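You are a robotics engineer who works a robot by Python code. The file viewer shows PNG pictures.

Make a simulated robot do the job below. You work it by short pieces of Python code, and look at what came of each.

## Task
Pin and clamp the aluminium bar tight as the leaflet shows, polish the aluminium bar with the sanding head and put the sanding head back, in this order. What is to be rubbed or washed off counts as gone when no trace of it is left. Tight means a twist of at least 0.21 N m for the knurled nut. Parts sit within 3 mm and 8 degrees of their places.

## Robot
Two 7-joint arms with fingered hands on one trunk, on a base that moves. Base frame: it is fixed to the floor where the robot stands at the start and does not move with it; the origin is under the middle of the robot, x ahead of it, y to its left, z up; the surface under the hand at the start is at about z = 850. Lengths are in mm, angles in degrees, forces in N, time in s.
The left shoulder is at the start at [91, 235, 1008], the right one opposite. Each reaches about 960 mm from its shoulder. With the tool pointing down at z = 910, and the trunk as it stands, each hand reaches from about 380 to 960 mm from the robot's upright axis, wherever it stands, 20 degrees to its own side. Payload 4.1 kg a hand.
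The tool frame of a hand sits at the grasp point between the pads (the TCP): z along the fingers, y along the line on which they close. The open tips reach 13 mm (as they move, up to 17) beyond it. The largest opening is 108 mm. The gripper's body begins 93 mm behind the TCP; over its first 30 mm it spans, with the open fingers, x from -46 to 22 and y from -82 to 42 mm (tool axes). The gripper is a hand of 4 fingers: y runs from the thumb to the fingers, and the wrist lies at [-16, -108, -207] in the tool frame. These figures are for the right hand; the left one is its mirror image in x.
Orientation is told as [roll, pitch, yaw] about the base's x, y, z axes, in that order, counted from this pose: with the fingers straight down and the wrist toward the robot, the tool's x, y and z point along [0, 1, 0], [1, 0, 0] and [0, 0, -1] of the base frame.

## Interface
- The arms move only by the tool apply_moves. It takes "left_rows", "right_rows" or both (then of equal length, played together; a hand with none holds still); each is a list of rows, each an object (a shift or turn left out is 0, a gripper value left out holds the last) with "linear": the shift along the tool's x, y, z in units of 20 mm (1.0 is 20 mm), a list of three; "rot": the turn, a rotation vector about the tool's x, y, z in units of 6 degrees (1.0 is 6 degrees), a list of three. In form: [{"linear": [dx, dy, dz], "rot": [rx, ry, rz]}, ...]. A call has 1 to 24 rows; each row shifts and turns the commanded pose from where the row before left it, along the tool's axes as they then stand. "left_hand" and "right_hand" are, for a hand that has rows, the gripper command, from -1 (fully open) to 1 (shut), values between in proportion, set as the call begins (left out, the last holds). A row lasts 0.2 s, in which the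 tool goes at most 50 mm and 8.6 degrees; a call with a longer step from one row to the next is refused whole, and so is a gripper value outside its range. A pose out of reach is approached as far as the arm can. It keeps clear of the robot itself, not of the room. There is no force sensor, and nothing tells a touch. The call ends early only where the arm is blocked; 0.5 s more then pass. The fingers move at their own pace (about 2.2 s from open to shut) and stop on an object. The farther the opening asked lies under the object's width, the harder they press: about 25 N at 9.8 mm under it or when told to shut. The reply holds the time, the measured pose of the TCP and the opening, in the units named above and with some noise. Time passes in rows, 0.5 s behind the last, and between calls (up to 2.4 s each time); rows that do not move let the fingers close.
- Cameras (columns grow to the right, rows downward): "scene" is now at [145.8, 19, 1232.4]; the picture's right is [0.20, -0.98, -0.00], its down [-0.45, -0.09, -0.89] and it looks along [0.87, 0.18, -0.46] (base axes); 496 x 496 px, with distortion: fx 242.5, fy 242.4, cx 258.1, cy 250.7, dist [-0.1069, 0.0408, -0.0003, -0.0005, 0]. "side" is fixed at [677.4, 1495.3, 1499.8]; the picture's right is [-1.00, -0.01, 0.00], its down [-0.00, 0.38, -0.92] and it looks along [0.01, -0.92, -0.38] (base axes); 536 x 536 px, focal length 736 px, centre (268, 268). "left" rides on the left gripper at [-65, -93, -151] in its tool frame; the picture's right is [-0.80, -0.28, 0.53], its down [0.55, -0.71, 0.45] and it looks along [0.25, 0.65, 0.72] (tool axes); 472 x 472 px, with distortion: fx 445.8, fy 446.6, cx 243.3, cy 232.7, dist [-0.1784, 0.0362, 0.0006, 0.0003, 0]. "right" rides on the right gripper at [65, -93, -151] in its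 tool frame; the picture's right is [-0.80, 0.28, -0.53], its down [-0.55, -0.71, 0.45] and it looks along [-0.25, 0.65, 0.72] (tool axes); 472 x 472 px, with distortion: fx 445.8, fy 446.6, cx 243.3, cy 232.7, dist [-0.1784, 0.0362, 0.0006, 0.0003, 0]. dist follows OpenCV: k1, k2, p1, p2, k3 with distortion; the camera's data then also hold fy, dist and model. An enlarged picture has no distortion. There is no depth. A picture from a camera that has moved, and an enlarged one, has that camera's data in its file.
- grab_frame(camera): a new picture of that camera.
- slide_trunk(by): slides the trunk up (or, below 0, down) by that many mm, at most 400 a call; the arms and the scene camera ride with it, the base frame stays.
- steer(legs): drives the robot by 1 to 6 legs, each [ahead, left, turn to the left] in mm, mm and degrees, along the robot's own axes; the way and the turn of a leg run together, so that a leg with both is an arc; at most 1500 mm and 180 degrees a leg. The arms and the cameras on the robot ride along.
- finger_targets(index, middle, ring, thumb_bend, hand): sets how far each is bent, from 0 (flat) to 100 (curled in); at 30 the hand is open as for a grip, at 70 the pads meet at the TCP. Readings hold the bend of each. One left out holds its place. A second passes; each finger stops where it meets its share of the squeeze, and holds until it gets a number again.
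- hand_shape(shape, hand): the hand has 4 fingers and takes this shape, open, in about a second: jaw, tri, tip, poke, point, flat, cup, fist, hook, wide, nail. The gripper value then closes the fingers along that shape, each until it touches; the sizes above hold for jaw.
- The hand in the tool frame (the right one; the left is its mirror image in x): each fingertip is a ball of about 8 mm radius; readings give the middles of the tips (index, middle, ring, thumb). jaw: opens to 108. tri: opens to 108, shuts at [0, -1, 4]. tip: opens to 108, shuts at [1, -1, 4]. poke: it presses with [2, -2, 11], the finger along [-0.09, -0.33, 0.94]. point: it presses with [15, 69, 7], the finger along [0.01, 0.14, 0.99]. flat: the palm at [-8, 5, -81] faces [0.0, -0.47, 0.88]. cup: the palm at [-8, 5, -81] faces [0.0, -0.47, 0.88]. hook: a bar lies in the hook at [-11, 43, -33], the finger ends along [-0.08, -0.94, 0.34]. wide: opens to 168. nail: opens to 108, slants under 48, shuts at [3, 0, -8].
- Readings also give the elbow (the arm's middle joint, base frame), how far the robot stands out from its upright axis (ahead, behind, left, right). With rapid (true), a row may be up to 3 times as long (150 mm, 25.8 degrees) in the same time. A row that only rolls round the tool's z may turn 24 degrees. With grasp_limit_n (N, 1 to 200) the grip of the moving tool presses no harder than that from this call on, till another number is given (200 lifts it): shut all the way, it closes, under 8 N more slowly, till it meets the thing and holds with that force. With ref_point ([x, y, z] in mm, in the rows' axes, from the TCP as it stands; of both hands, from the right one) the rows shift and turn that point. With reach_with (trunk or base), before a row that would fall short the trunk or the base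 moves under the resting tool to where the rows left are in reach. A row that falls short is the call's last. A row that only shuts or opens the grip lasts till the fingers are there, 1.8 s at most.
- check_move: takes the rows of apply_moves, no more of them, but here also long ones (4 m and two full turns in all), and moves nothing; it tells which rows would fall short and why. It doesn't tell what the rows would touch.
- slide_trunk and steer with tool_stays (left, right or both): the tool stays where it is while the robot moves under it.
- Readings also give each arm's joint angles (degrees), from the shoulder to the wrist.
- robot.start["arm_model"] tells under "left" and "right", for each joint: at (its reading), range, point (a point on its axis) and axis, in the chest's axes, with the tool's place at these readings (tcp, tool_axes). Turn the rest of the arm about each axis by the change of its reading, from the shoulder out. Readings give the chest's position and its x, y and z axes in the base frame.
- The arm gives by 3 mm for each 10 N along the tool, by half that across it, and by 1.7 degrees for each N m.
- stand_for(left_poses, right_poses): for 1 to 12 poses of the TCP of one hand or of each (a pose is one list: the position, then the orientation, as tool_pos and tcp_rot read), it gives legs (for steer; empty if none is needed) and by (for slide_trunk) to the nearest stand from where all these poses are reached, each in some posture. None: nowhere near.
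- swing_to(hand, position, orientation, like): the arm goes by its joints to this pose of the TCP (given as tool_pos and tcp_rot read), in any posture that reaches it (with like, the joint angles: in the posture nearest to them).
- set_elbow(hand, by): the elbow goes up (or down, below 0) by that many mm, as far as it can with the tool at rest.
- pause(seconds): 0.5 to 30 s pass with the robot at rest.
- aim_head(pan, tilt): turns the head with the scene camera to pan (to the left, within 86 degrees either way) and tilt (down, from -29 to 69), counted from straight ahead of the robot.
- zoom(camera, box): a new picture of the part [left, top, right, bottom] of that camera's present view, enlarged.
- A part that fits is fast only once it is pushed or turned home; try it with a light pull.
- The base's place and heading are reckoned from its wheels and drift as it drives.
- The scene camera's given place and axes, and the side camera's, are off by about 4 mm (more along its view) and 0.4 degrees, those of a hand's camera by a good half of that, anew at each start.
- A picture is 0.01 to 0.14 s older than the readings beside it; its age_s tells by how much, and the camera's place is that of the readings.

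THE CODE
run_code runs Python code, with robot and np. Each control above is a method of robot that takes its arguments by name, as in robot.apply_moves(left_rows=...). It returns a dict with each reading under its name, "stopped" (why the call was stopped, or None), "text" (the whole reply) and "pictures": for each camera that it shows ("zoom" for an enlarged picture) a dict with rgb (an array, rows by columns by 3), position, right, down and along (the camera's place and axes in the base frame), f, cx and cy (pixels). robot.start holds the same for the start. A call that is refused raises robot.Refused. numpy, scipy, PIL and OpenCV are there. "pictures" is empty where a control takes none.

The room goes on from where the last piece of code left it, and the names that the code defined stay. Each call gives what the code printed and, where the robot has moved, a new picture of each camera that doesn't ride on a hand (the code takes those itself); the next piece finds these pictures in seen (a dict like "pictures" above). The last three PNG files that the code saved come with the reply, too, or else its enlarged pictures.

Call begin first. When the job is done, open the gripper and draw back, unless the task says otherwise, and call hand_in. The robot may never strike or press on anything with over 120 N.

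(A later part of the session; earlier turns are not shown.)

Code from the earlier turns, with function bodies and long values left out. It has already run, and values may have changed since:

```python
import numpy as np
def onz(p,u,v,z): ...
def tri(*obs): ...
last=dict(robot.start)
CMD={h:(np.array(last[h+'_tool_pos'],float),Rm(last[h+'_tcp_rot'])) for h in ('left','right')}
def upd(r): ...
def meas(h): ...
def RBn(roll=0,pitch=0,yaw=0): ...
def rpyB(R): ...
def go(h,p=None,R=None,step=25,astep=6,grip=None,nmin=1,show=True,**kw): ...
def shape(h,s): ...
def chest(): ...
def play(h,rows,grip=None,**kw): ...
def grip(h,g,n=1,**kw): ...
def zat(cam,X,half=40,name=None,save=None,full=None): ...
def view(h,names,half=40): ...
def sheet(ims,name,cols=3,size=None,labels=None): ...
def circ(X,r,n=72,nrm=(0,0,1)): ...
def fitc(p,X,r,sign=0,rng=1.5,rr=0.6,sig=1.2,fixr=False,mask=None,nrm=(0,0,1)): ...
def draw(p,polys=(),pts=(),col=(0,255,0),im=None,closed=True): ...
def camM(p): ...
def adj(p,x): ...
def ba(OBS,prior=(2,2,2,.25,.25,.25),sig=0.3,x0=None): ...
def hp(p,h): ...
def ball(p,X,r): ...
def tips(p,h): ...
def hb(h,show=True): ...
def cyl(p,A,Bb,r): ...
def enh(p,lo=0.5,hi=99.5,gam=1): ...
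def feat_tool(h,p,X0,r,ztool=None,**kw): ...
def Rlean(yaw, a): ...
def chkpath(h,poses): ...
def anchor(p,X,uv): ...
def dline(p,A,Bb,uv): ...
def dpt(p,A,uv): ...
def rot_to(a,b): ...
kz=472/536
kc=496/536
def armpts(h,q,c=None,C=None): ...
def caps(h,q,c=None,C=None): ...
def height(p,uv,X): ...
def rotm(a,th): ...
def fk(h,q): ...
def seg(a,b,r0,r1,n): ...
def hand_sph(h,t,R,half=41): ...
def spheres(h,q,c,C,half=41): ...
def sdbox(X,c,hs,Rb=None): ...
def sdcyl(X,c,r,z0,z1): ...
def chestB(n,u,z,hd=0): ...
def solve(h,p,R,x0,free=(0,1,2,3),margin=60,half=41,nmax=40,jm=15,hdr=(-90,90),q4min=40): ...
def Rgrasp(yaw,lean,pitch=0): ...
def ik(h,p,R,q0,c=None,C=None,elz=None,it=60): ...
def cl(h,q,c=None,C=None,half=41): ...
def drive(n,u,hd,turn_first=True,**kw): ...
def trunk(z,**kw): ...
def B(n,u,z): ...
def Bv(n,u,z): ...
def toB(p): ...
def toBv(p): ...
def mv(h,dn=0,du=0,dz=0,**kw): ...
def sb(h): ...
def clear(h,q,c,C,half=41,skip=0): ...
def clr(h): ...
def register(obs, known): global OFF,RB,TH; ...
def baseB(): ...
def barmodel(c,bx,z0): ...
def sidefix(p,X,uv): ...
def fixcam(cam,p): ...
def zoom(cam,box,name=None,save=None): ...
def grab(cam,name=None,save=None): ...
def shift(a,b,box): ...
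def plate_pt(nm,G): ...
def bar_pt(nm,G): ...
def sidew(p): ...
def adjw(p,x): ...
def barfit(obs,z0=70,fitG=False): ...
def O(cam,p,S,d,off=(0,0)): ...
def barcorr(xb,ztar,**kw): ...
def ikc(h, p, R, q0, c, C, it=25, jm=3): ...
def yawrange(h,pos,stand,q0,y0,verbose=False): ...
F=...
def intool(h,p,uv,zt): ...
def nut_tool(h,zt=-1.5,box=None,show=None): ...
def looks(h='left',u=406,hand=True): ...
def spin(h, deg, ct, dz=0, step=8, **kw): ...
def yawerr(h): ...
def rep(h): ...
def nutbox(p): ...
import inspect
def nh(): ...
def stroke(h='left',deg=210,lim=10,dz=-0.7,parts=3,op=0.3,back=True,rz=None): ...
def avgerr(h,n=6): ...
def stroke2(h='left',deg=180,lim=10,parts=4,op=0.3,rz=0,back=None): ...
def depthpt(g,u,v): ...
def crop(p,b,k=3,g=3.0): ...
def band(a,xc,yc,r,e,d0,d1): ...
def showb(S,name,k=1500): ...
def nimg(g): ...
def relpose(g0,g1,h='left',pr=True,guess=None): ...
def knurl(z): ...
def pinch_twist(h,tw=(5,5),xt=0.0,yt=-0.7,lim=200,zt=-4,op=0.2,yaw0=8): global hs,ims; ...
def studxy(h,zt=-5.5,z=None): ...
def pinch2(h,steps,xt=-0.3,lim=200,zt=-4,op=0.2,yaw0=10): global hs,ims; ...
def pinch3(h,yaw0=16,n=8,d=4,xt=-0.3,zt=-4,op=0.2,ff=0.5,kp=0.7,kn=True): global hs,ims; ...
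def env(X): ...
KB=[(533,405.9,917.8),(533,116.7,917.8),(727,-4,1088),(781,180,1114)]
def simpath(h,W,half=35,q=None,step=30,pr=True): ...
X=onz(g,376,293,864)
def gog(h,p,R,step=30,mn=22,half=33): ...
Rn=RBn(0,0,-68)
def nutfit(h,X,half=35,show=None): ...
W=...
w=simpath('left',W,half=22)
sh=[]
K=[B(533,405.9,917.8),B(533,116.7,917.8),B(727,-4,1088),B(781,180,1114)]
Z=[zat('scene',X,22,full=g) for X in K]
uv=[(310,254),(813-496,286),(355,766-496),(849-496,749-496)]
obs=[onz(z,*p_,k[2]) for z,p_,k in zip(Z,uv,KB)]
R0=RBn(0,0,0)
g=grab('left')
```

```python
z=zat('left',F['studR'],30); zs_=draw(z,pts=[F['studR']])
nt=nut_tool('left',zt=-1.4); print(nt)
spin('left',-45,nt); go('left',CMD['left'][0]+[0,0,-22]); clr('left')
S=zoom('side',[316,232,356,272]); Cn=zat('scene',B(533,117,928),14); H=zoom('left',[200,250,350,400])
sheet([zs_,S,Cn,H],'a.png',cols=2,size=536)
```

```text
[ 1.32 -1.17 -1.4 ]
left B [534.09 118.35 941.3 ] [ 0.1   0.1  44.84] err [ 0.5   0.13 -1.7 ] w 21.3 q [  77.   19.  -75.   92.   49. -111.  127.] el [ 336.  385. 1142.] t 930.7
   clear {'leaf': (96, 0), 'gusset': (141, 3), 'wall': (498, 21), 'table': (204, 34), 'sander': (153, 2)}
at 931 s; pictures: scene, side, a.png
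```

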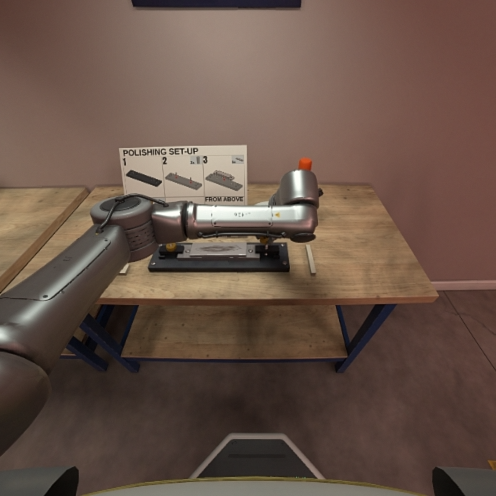

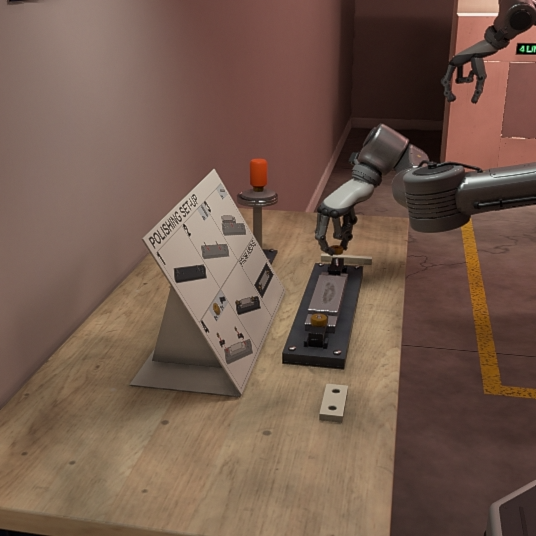

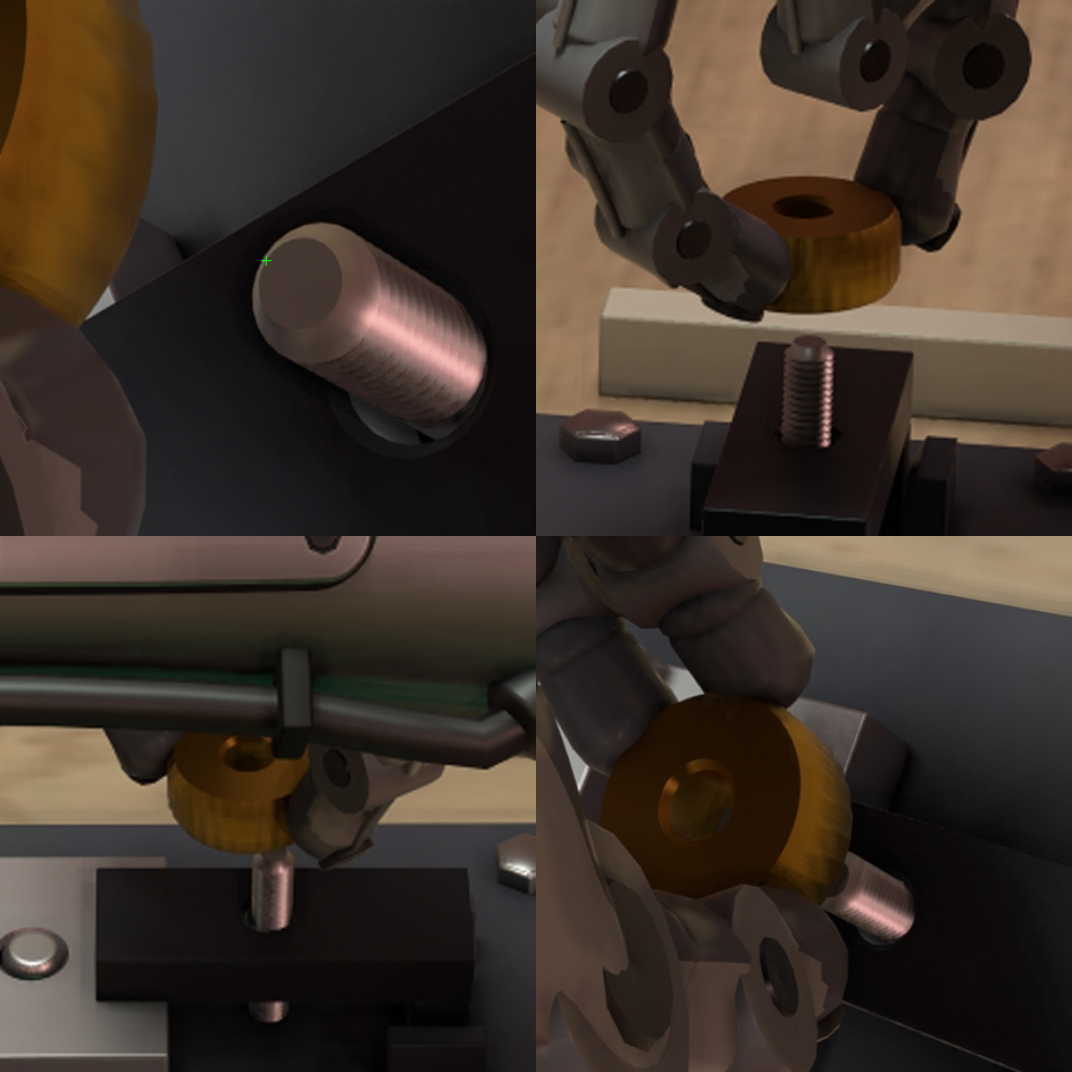

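```python
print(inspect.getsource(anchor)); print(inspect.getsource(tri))
Sa=anchor(sidew(S),F['studR'],(272,342)); Ca=anchor(Cn,F['studR'],(274.5*kc,313*kc))
X=tri([(Sa,267,206),(Ca,248*kc,217*kc)]); print(X)
```

```text
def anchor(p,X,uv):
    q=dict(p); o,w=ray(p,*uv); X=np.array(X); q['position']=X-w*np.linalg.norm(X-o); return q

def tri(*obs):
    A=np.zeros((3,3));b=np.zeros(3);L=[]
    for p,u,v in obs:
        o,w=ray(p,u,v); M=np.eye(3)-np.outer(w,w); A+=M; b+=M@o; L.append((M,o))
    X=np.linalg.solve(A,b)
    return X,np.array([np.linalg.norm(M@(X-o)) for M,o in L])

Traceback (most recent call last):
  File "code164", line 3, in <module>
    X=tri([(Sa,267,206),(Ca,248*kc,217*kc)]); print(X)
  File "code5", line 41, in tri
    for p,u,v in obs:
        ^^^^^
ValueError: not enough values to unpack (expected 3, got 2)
at 931 s; pictures: none, as the robot has not moved
```

```python
X,e=tri((Sa,267,206),(Ca,248*kc,217*kc)); print(toB(X),e,'offset',toBv(X-F['studR']))
sh=[]; nt=nut_tool('left',zt=-1.4,show=sh); print(nt); t,R=meas('left'); print('nut by readings',toB(t+R@nt))
print('stud by hand cam',toB(onz(z,300*kz,283*kz,917.8)))
```

```text
[533.77 122.14 942.8 ] [0.49 0.49] offset [ 0.77  5.44 25.  ]
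[ 1.35 -1.41 -1.39]
nut by readings [532.17 118.68 942.7 ]
stud by hand cam [530.73 115.38 917.8 ]
at 931 s; pictures: 1476_zoom.png
```

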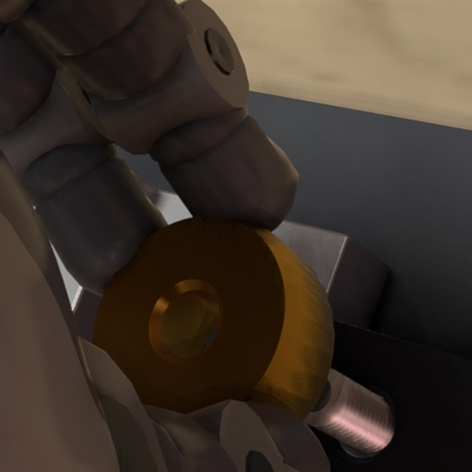

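```python
mv('left',-0.8,-5.0,-7,step=5)
S=zoom('side',[316,232,356,272]); Cn=zat('scene',B(533,117,925),12); H=zoom('left',[200,250,350,400])
Ca_=dict(Cn); Ca_['position']=np.array(Ca['position']); Sa_=dict(S); Sa_=anchor(sidew(S),F['studR'],(272,342))
L=[circ(B(533,116.7,935.8),14.1),circ(B(533,116.7,935.8),5.4),circ(B(533,116.7,917.8),2.5),circ(B(533,116.7,900.8),4)]
sheet([draw(Sa_,L),draw(Ca_,L),H],'a.png',cols=2,size=536)
```

```text
left B [533.26 114.22 936.4 ] [ 0.    0.   44.84] err [0.46 1.   0.4 ] w 21.3 q [  80.   19.  -79.   91.   52. -108.  130.] el [ 340.  377. 1155.] t 931.6
at 932 s; pictures: scene, side, a.png
```

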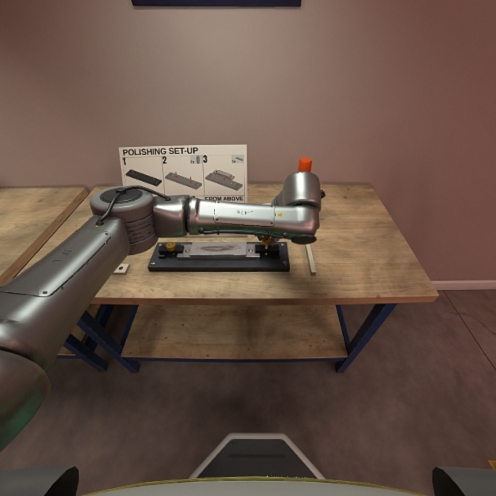

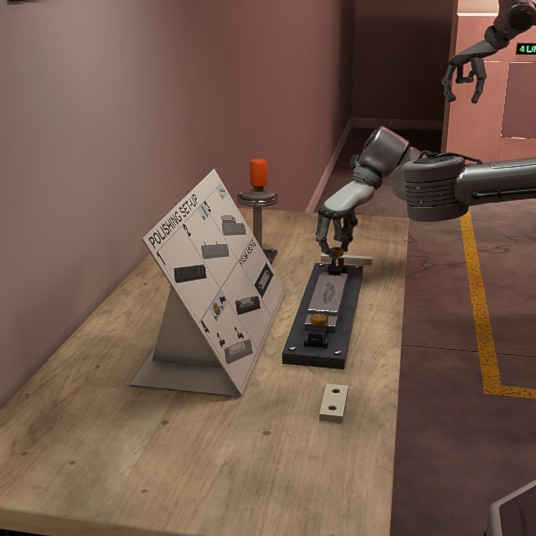

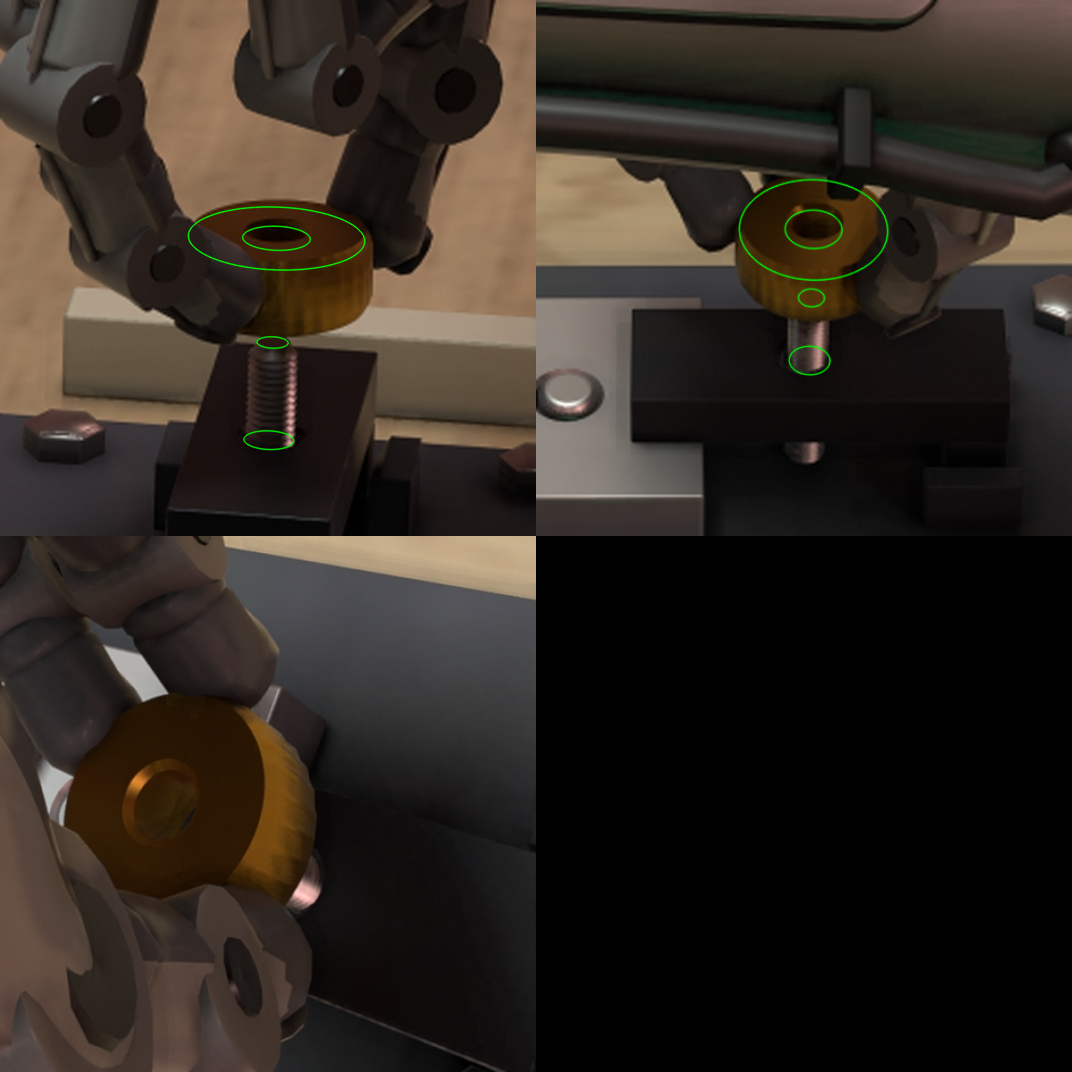

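```python
SBL=[299,300,339,340]; SB=[316,236,356,276]
ims=[]; mv('left',0.6,0,-2.5,step=3); print(nh())
for k in range(5):
    mv('left',dz=-2.5,step=2.5); print(nh(),last['left_gripper_width'])
    if toBv(meas('left')[0]-CMD['left'][0])[2]>3.2: break
sheet(ims,'a.png',cols=3,size=400)
```

```text
left B [533.7  113.49 930.7 ] [ 0.1   0.1  44.84] err [ 0.31  0.27 -2.8 ] w 21.3 q [  80.   19.  -80.   91.   53. -107.  131.] el [ 340.  378. 1164.] t 932.3
[195.   372.   167.2  301.38]
left B [534.22 114.5  930.6 ] [ 0.    0.   44.84] err [ 0.83  1.29 -0.4 ] w 21.8 q [  81.   19.  -82.   91.   55. -106.  132.] el [ 343.  378. 1172.] t 933.0
[193.   371.   177.45 309.68] 21.8
left B [534.47 114.25 927.7 ] [ 0.1   0.1  44.84] err [ 1.08  1.03 -0.8 ] w 22.3 q [  82.   20.  -84.   91.   56. -104.  132.] el [ 342.  377. 1178.] t 933.7
[191.   368.   194.55 315.9 ] 22.3
left B [534.04 113.86 924.5 ] [ 0.    0.   44.84] err [ 0.65  0.64 -1.5 ] w 22.3 q [  84.   20.  -86.   91.   58. -103.  133.] el [ 342.  375. 1184.] t 934.4
[189.  366.  205.4 321.9] 22.3
left B [533.87 112.09 921.9 ] [ 0.    0.1  44.84] err [ 0.48 -1.12 -1.6 ] w 22.2 q [  84.   20.  -86.   91.   57. -103.  134.] el [ 343.  376. 1183.] t 935.1
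[191.   368.   223.3  331.45] 22.2
left B [534.27 113.7  919.9 ] [ 0.1   0.1  44.84] err [ 0.88  0.48 -1.1 ] w 22.1 q [  83.   20.  -86.   91.   57. -102.  133.] el [ 344.  375. 1179.] t 935.8
[191.   367.   233.07 339.65] 22.1
at 936 s; pictures: scene, side, a.png
```

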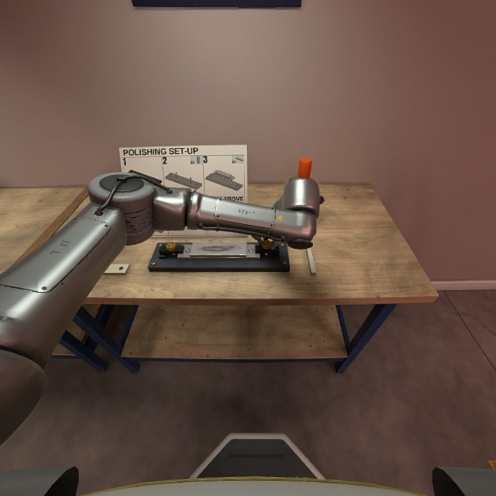

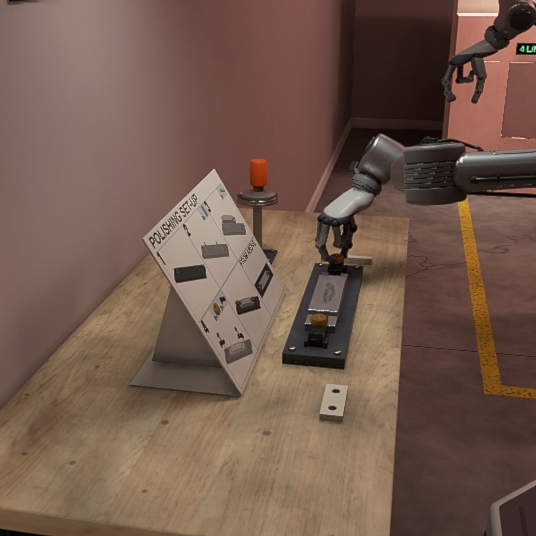

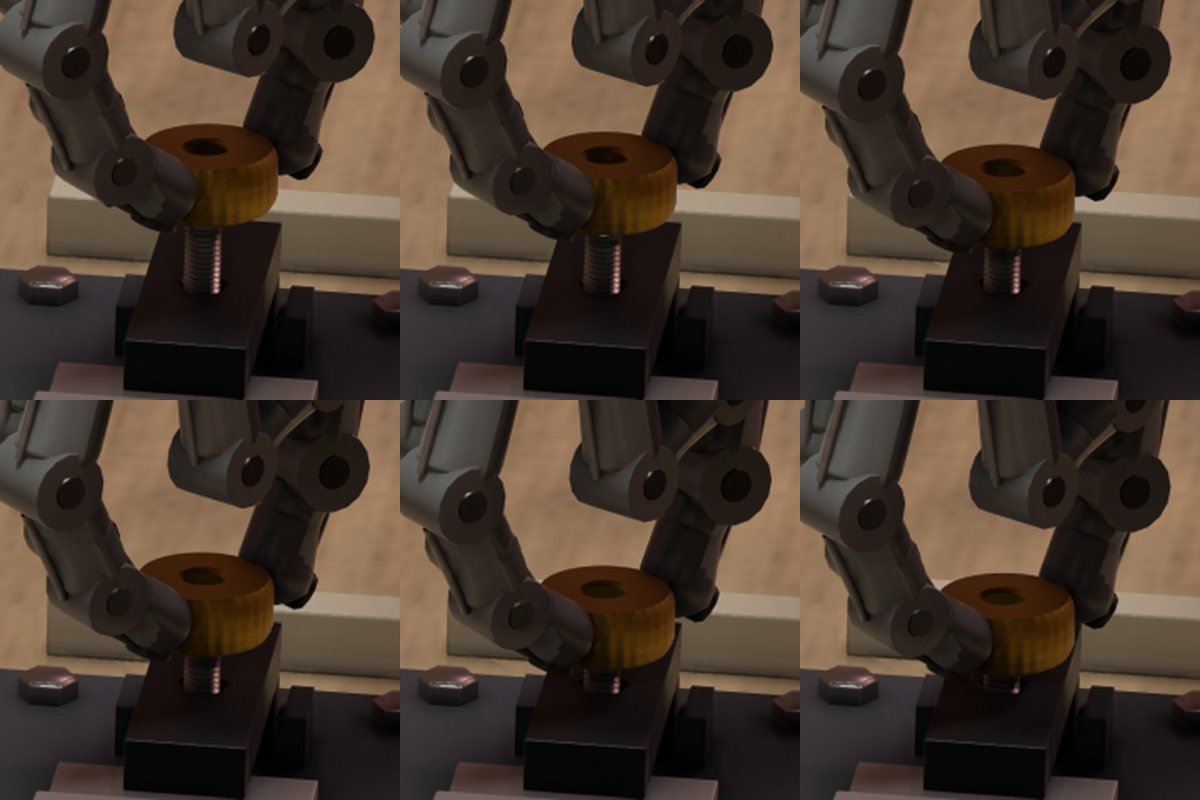

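```python
ims=[]
for k in range(3):
    mv('left',dz=-1.5,step=2.5); print(nh(),last['left_gripper_width'])
sh=[]; nt=nut_tool('left',zt=-1.4,show=sh); print(nt)
sheet(ims+sh,'a.png',cols=2,size=400)
```

```text
left B [533.92 114.45 918.1 ] [ 0.    0.   44.84] err [ 0.53  1.23 -1.4 ] w 22.1 q [  83.   20.  -86.   91.   57. -102.  134.] el [ 344.  375. 1179.] t 936.5
[190.   367.   246.35 347.95] 22.1
left B [533.89 114.64 917.8 ] [ 0.    0.   44.84] err [ 0.49  1.43 -0.2 ] w 22.1 q [  83.   20.  -86.   91.   57. -102.  134.] el [ 342.  374. 1176.] t 937.2
[189.   367.   246.32 348.05] 22.1
left B [533.86 113.72 917.2 ] [-0.1  -0.2  44.94] err [0.47 0.51 0.7 ] w 22.0 q [  83.   19.  -86.   91.   57. -102.  134.] el [ 342.  376. 1181.] t 937.9
[188.   367.   246.32 347.48] 22.0
[ 2.43 -0.99 -1.4 ]
at 938 s; pictures: scene, side, a.png
```

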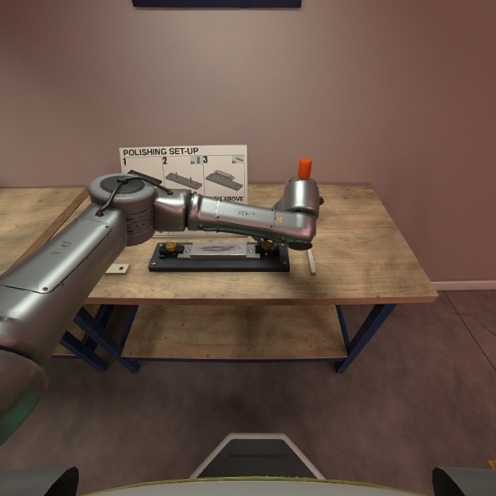

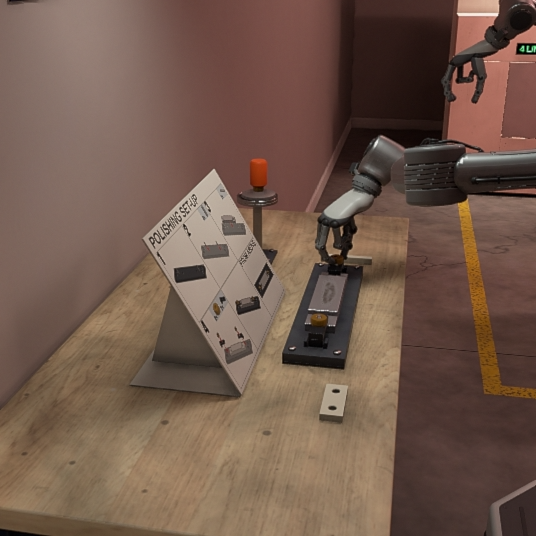

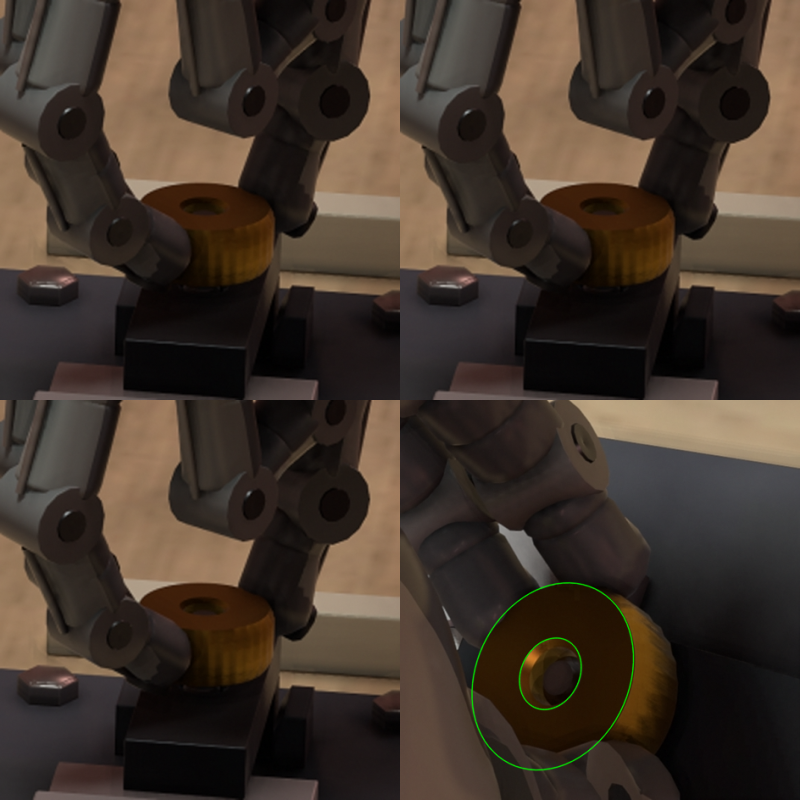

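```python
ims=[]; nt=np.array([1.1,-1.6,-1.5])
mv('left',dz=1.0,show=False)
for k in range(4):
    r=spin('left',47.5,nt,dz=-0.15); c=rep('left'); print(nh())
    if r.get('bad') or c<25: break
sheet(ims,'a.png',cols=2,size=400)
```

```text
yaw 8 pos [532.4  111.81 917.3 ] err [-0.64  0.12 -0.05] rot [  0.06  -0.31 -11.  ] w 22.0 tips [[-9.2, 14.8, 3.5], [10.1, 17.1, 4.1], [0.9, -21.7, 3.3]] q [ 83  32 -92 104  43 -73 100] clr 95
[182.   362.   247.2  367.93]
yaw -39 pos [530.21 110.98 917.2 ] err [-1.45  0.05  0.  ] rot [  0.11  -0.17 -11.6 ] w 22.0 tips [[-8.9, 14.6, 4.1], [8.3, 17.1, 3.5], [0.7, -23.4, 3.0]] q [ 88  40 -99 102  58 -34  50] clr 103
[180.   287.   303.38 375.95]
yaw -87 pos [528.99 112.07 916.9 ] err [-1.2   0.65 -0.15] rot [  0.03  -0.32 -11.1 ] w 22.3 tips [[-8.5, 15.2, 4.4], [8.3, 17.1, 3.5], [0.7, -23.4, 3.0]] q [ 85  35 -84  82 118 -49 -45] clr 113
[304.   367.   301.35 375.3 ]
yaw -134 pos [530.04 114.51 916.  ] err [ 0.5   1.67 -0.9 ] rot [ -0.05   0.09 -11.1 ] w 22.2 tips [[-10.9, 15.7, 5.4], [9.1, 17.9, 3.4], [0.4, -22.0, 2.6]] q [ 85  16 -72  48 122 -92 -98] clr 91
[190.   361.   250.85 368.73]
at 946 s; pictures: scene, side, a.png
```

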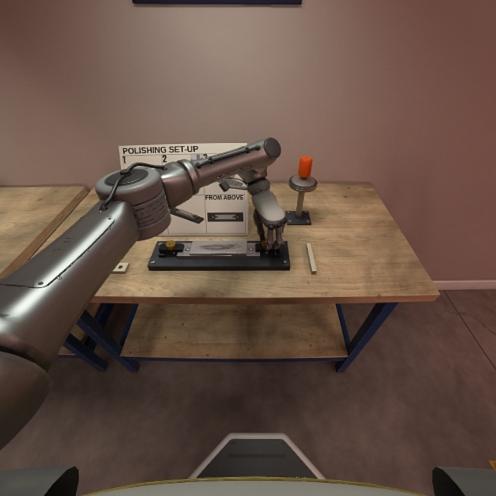

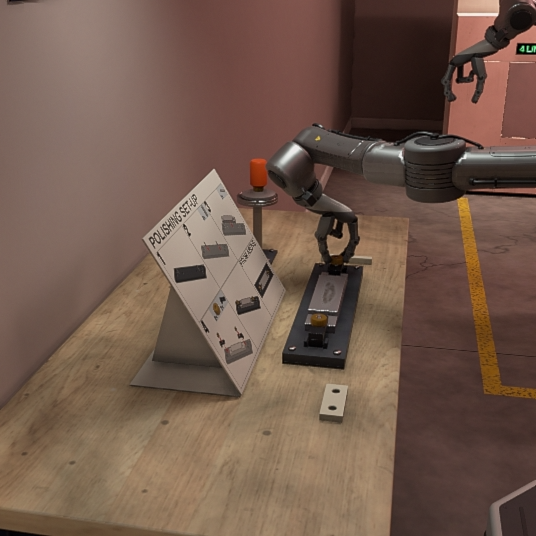

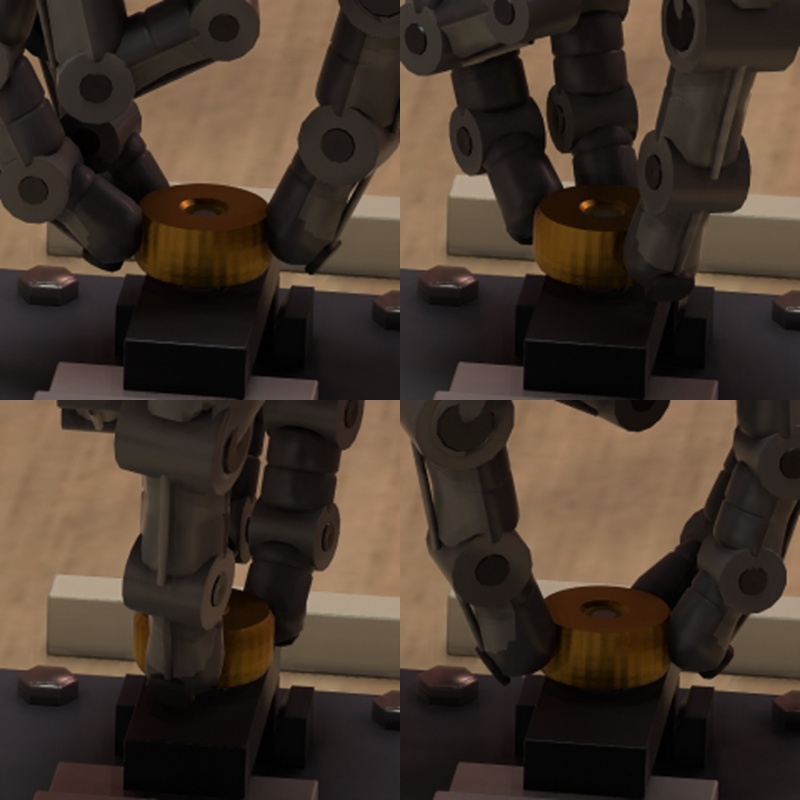

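```python
import types
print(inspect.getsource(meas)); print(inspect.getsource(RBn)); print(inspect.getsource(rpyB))
names=set()
def walk(co):
    names.update(co.co_names)
    for c_ in co.co_consts:
        if isinstance(c_,types.CodeType): walk(c_)
for k,v in list(globals().items()):
    if isinstance(v,types.FunctionType) and v.__code__.co_filename.startswith('code'): walk(v.__code__)
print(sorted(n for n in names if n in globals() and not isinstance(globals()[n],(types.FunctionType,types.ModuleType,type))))
print(R0)
R0=np.array([[0,1,0],[1,0,0],[0,0,-1.]]); rep('left')
```

```text
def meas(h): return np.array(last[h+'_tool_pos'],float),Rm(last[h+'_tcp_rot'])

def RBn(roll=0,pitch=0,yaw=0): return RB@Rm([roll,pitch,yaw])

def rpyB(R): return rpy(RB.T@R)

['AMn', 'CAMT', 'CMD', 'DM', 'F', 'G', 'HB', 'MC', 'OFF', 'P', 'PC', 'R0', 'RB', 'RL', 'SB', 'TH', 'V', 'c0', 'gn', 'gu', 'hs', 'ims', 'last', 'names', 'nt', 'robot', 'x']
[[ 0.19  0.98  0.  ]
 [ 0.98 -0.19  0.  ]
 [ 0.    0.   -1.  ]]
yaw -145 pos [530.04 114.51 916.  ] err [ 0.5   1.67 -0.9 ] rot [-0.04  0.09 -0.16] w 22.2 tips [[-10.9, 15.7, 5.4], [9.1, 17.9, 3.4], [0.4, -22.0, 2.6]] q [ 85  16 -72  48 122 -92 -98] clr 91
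at 946 s; pictures: none, as the robot has not moved
```

```python
for k,v in list(globals().items()):
    if isinstance(v,types.FunctionType) and v.__code__.co_filename.startswith('code'):
        names=set(); walk(v.__code__)
        if names&{'G','PC','DM'}: print(k,names&{'G','PC','DM'})
def cyc(h='left',y0=40,y1=-145,zt=-1.5,dz=0,lim=10,parts=3,tx=(0.3,-1.6)):
    global nt
    grip(h,0.25); y=rpyB(CMD[h][1])[2]
    r=spin(h,y-0,nt,dz=dz)   # look at yaw 0
    if r.get('bad'): return False
    b=nh(); sh=[]; ct=nut_tool(h,zt=zt,show=sh); ims.extend(sh); print('open: nut row',b[2],'ct',ct,'z %.1f'%meas(h)[0][2])
    d=np.clip(np.array([ct[0]-tx[0],ct[1]-tx[1],0]),-2.5,2.5); p,R=CMD[h]; nt=np.array([tx[0],tx[1],zt])
    if np.linalg.norm(d)>0.7: go(h,p+R@d*0.8,show=False)
    r=spin(h,-y0,nt)
    if r.get('bad'): return False
    grip(h,1,grasp_limit_n=lim); grip(h,1,n=2); z0=meas(h)[0][2]
    for k in range(parts):
        r=spin(h,(y0-y1)/parts,nt); c=rep(h)
        if r.get('bad') or c<25 or last[h+'_gripper_width']<15: return False
    print('end row',nh()[2]); return True
ims=[]
cyc(dz=-0.3) and cyc(dz=-0.7)
sheet(ims,'a.png',cols=3,size=330)
```

```text
fixcam {'DM'}
adjw {'PC'}
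barfit {'G', 'PC'}
barcorr {'PC'}
grip 0.25 w 41.3 [[-10.2, 28.4, 4.3], [9.4, 27.3, 4.1], [27.2, -8.0, -59.4], [2.1, -29.2, 2.2]] [55.0, 55.0, 95.0, 54.0]
open: nut row 250.7 ct [ 1.61 -1.83 -1.5 ] z 917.1
grip 1 w 23.6 [[-10.3, 17.0, 4.3], [9.2, 18.2, 3.8], [27.0, -6.6, -64.7], [1.6, -22.4, 2.7]] [63.0, 62.0, 98.0, 60.0]
grip 1 w 22.7 [[-10.3, 17.0, 4.3], [9.2, 18.2, 3.8], [26.9, -5.7, -69.6], [1.6, -22.4, 2.7]] [63.0, 62.0, 100.0, 60.0]
yaw -22 pos [531.8  112.81 916.2 ] err [-0.88  0.58 -0.4 ] rot [ 0.22 -0.02 -0.2 ] w 21.3 tips [[-8.7, 15.9, 4.5], [9.2, 18.2, 3.8], [1.6, -22.4, 2.7]] q [  89   37 -100  106   45  -54   87] clr 94
yaw -83 pos [530.97 113.37 916.4 ] err [-0.21  1.88 -0.2 ] rot [-0.22 -0.28 -0.23] w 22.6 tips [[-10.3, 15.8, 4.2], [9.8, 17.0, 4.4], [1.6, -22.4, 2.7]] q [ 92  38 -95  90 113 -34 -25] clr 117
yaw -145 pos [530.44 115.61 916.7 ] err [0.62 3.17 0.1 ] rot [-0.53  0.2  -0.06] w 22.1 tips [[-10.3, 15.8, 4.2], [9.2, 18.1, 3.5], [1.5, -23.4, 2.1]] q [ 86  17 -73  49 124 -91 -98] clr 91
end row 254.25
grip 0.25 w 41.4 [[-8.9, 27.4, 3.9], [9.3, 27.7, 4.1], [27.0, -8.5, -60.7], [2.3, -29.8, 3.3]] [55.0, 55.0, 95.0, 53.0]
open: nut row 254.175 ct [-0.05 -0.33 -1.5 ] z 916.5
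grip 1 w 21.3 [[-9.5, 16.9, 4.9], [9.9, 16.3, 3.4], [26.6, -7.6, -65.4], [1.4, -22.4, 3.0]] [63.0, 63.0, 98.0, 60.0]
grip 1 w 21.9 [[-9.5, 16.9, 4.9], [9.1, 16.8, 3.3], [26.9, -3.8, -70.4], [1.4, -22.4, 3.0]] [63.0, 63.0, 100.0, 59.0]
yaw -22 pos [533.19 113.49 916.1 ] err [-0.5   1.54  0.2 ] rot [-0.16 -0.25 -0.4 ] w 21.5 tips [[-10.3, 16.5, 5.4], [9.1, 16.8, 3.3], [1.4, -22.4, 3.0]] q [  92   38 -102  106   45  -52   89] clr 92
yaw -83 pos [530.8  113.23 915.1 ] err [-1.41  2.03 -0.8 ] rot [-0.41 -0.17 -0.33] w 21.1 tips [[-8.9, 15.7, 3.6], [9.1, 16.8, 3.3], [0.1, -22.3, 3.4]] q [ 92  38 -94  91 113 -34 -25] clr 117
yaw -145 pos [530.08 114.32 915.7 ] err [-0.75  2.16 -0.2 ] rot [-0.08  0.18 -0.16] w 22.0 tips [[-10.2, 15.8, 4.1], [9.1, 16.8, 3.3], [1.0, -21.9, 2.5]] q [ 86  18 -73  50 125 -92 -97] clr 91
end row 257.85
at 978 s; pictures: scene, side, a.png
```

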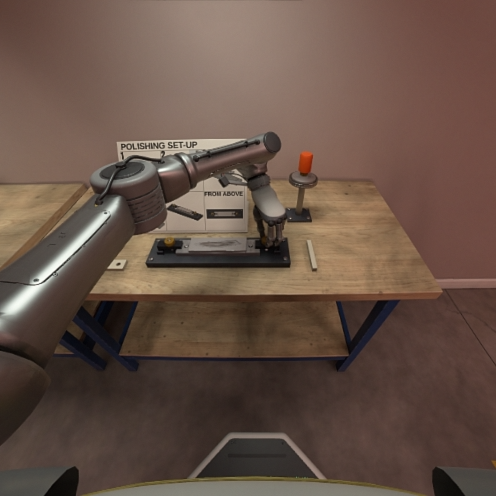

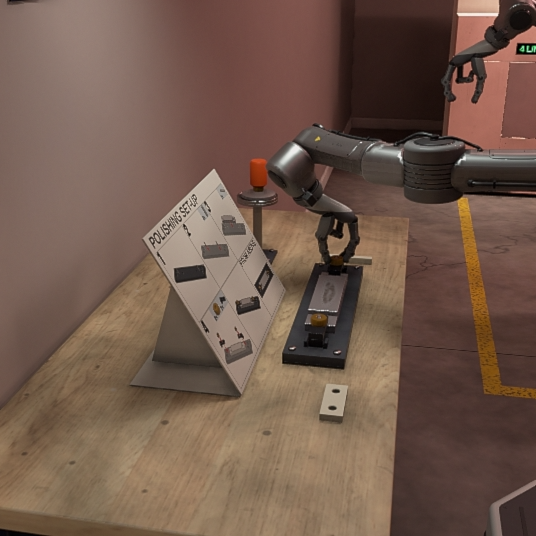

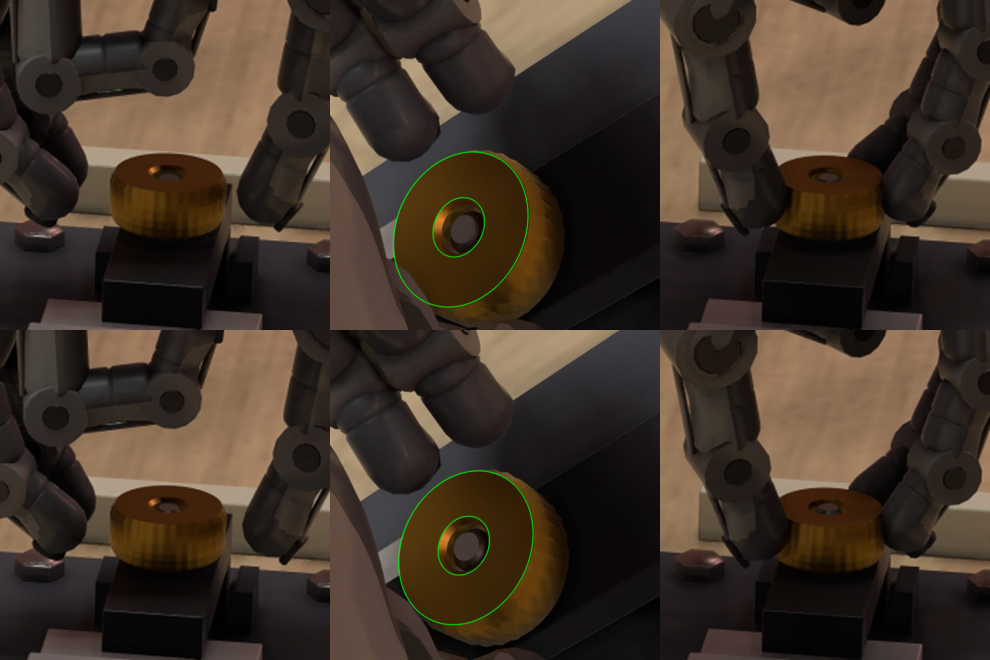

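```python
ims=[]
for i in range(3):
    if not cyc(dz=-0.6,zt=-2.2): print('halt'); break
sheet(ims,'a.png',cols=3,size=330)
```

```text
grip 0.25 w 40.6 [[-10.3, 27.8, 4.0], [8.7, 27.9, 4.6], [27.1, -8.0, -60.8], [1.9, -30.0, 3.2]] [55.0, 55.0, 96.0, 55.0]
open: nut row 257.9 ct [-1.26 -1.88 -2.2 ] z 916.4
grip 1 w 22.8 [[-10.4, 18.5, 4.9], [9.3, 19.7, 3.9], [27.3, -7.6, -63.9], [1.7, -21.4, 2.6]] [62.0, 62.0, 98.0, 61.0]
grip 1 w 22.7 [[-9.0, 17.9, 4.0], [10.7, 17.8, 3.6], [27.6, -4.5, -70.7], [1.7, -21.4, 2.6]] [63.0, 62.0, 100.0, 61.0]
yaw -22 pos [530.6 113.7 916.4] err [-2.87  3.    1.1 ] rot [ 0.22 -0.02 -0.3 ] w 22.6 tips [[-9.6, 17.1, 4.7], [10.7, 17.8, 3.6], [1.7, -21.4, 2.6]] q [  93   38 -104  106   46  -51   90] clr 94
yaw -83 pos [530.83 112.53 916.5 ] err [-1.15  2.58  1.2 ] rot [-0.41 -0.17 -0.13] w 23.1 tips [[-9.2, 16.0, 4.7], [10.3, 16.9, 4.0], [0.2, -22.8, 3.3]] q [ 92  38 -95  91 114 -34 -25] clr 116
yaw -145 pos [531.18 114.94 916.6 ] err [0.57 4.03 1.3 ] rot [-0.23 -0.21 -0.16] w 22.0 tips [[-9.7, 16.5, 4.5], [9.1, 16.7, 4.4], [1.4, -21.3, 3.6]] q [ 86  18 -75  50 125 -90 -98] clr 92
end row 261.375
grip 0.25 w 41.2 [[-9.6, 27.6, 3.5], [9.2, 27.9, 3.3], [27.1, -7.0, -59.9], [1.9, -28.8, 3.0]] [55.0, 55.0, 95.0, 55.0]
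open: nut row 261.425 ct [-0.79 -1.29 -2.2 ] z 917.4
grip 1 w 24.7 [[-8.7, 18.6, 4.5], [8.6, 19.9, 3.8], [26.9, -6.8, -62.2], [1.6, -21.1, 3.4]] [62.0, 62.0, 96.0, 60.0]
grip 1 w 23.4 [[-9.7, 17.4, 4.3], [8.7, 18.6, 3.2], [27.0, -6.1, -70.4], [1.6, -21.1, 3.4]] [62.0, 62.0, 100.0, 61.0]
yaw -22 pos [530.66 113.92 916.  ] err [-3.06  4.08  1.3 ] rot [ 0.5   0.04 -0.4 ] w 22.9 tips [[-10.2, 17.0, 4.2], [8.7, 18.6, 3.2], [1.2, -22.9, 2.8]] q [  92   37 -104  106   46  -51   90] clr 94
yaw -83 pos [530.09 112.69 917.8 ] err [-2.15  3.61  3.1 ] rot [ 0.06 -0.51 -0.43] w 22.8 tips [[-10.5, 16.7, 4.0], [8.7, 18.0, 2.9], [1.2, -22.9, 2.8]] q [ 92  38 -96  91 114 -34 -25] clr 117
yaw -145 pos [530.49 114.8  918.3 ] err [-0.37  4.77  3.6 ] rot [-0.18 -0.08 -0.36] w 22.7 tips [[-10.5, 16.7, 4.0], [9.4, 16.4, 3.2], [1.2, -21.1, 3.3]] q [ 86  18 -74  50 125 -91 -98] clr 93
end row 264.9
grip 0.25 w 40.5 [[-8.2, 28.2, 3.7], [9.2, 28.4, 3.3], [26.8, -7.1, -60.8], [2.1, -28.1, 2.9]] [55.0, 55.0, 96.0, 55.0]
open: nut row 264.85 ct [-1.41 -1.6  -2.19] z 917.1
grip 1 w 24.0 [[-9.9, 19.0, 3.8], [10.1, 19.2, 3.7], [27.3, -6.4, -64.6], [1.1, -19.5, 2.9]] [62.0, 61.0, 98.0, 61.0]
grip 1 w 24.0 [[-9.9, 19.0, 3.8], [10.1, 19.2, 3.7], [26.8, -5.0, -71.2], [1.1, -19.5, 2.9]] [61.0, 61.0, 100.0, 61.0]
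yaw -22 pos [530.8  113.23 916.6 ] err [-2.93  4.76  2.5 ] rot [ 0.44 -0.05 -0.6 ] w 23.0 tips [[-8.7, 18.4, 4.7], [9.5, 18.8, 3.2], [0.7, -21.3, 2.7]] q [  93   37 -104  106   46  -51   89] clr 94
yaw -83 pos [528.48 113.09 916.3 ] err [-3.75  5.38  2.2 ] rot [ 0.08 -0.21 -0.43] w 24.5 tips [[-8.9, 15.9, 2.4], [8.8, 18.5, 4.3], [0.5, -21.7, 2.4]] q [ 93  38 -96  91 114 -33 -26] clr 119
yaw -145 pos [529.83 115.59 917.7 ] err [-1.03  6.93  3.6 ] rot [-0.33 -0.25 -0.46] w 23.9 tips [[-8.9, 15.9, 2.4], [9.3, 18.0, 4.0], [2.1, -21.4, 2.8]] q [ 86  18 -75  50 125 -90 -98] clr 92
end row 268.5
at 1028 s; pictures: scene, side, a.png
```

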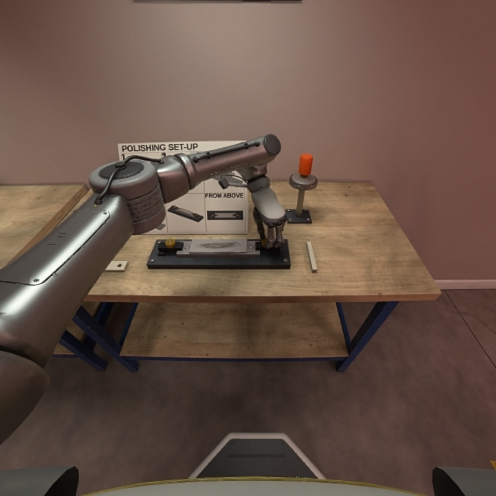

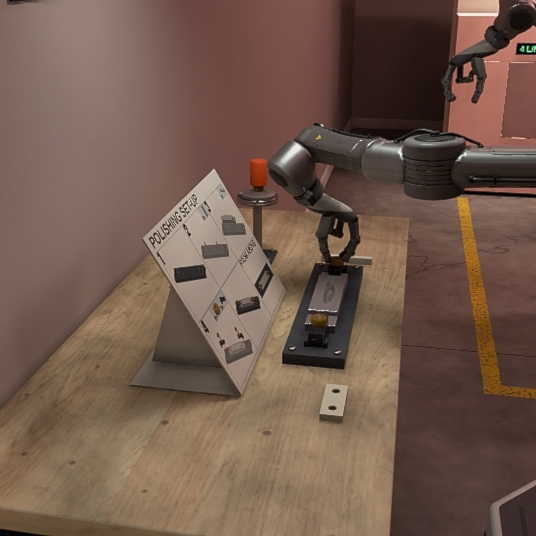

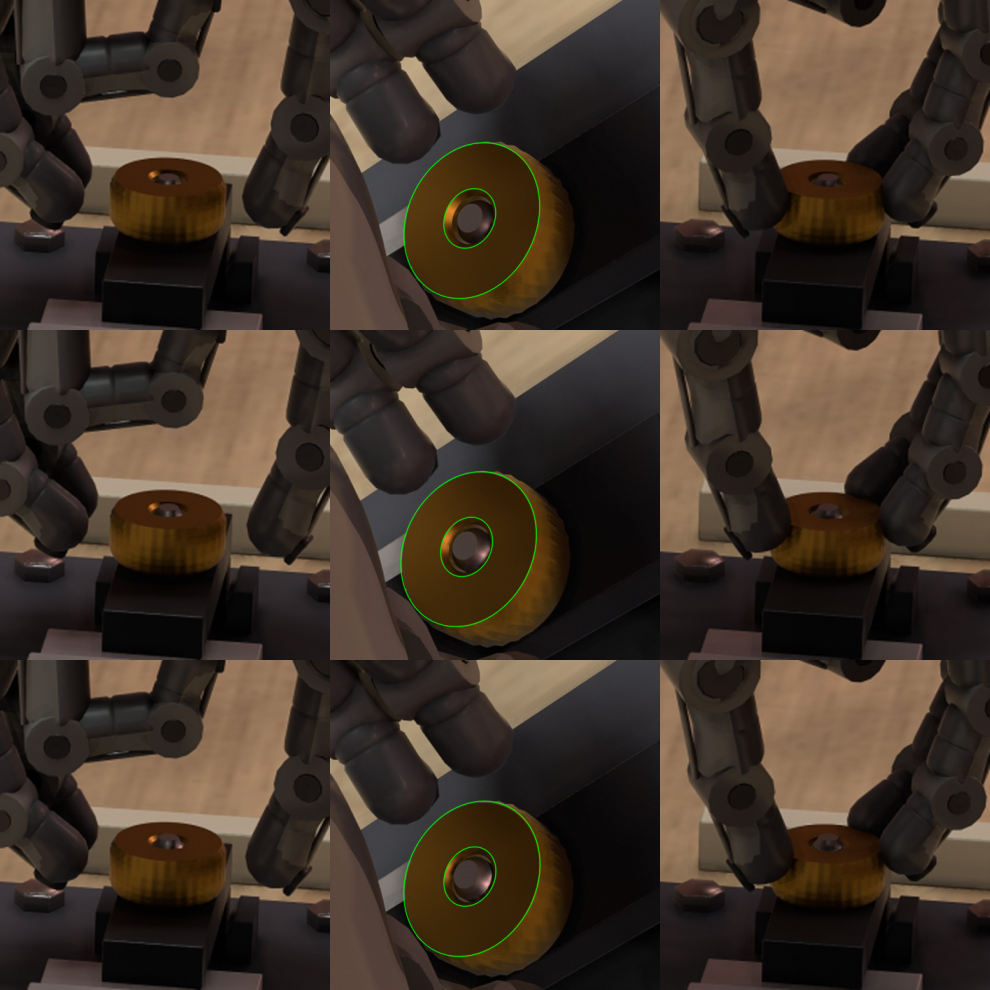

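```python
ims=[]
cyc(dz=-2.8,zt=-2.2)
sheet(ims,'a.png',cols=3,size=330)
```

```text
grip 0.25 w 40.6 [[-8.9, 27.7, 4.0], [8.9, 28.3, 4.6], [27.1, -8.0, -59.8], [2.4, -28.9, 2.7]] [55.0, 55.0, 95.0, 56.0]
open: nut row 268.575 ct [ 0.21  0.45 -2.2 ] z 915.2
grip 1 w 22.3 [[-8.5, 19.2, 4.2], [9.0, 18.7, 4.8], [27.1, -7.7, -61.5], [0.9, -20.6, 2.8]] [61.0, 61.0, 96.0, 61.0]
grip 1 w 23.3 [[-8.5, 19.2, 4.2], [9.0, 18.7, 4.8], [27.2, -5.1, -69.1], [0.9, -20.6, 2.8]] [62.0, 62.0, 100.0, 60.0]
yaw -22 pos [530.78 113.33 914.1 ] err [-4.59  4.93  2.8 ] rot [ 0.31 -0.08 -0.7 ] w 22.6 tips [[-9.0, 18.0, 4.0], [8.2, 17.7, 3.7], [0.9, -20.6, 2.8]] q [  93   37 -104  106   46  -51   90] clr 93
yaw -83 pos [531.03 113.07 914.  ] err [-2.85  5.43  2.7 ] rot [-0.11 -0.09 -0.43] w 21.0 tips [[-9.9, 16.3, 4.6], [9.6, 17.3, 4.2], [0.7, -21.9, 3.1]] q [ 93  38 -96  90 115 -34 -26] clr 116
yaw -145 pos [530.72 115.76 915.2 ] err [-1.79  7.16  3.9 ] rot [-0.23 -0.21 -0.26] w 22.7 tips [[-9.9, 16.3, 4.6], [10.3, 18.3, 3.5], [0.9, -20.8, 3.0]] q [ 86  18 -74  50 124 -91 -97] clr 90
end row 271.825
at 1044 s; pictures: scene, side, a.png
```

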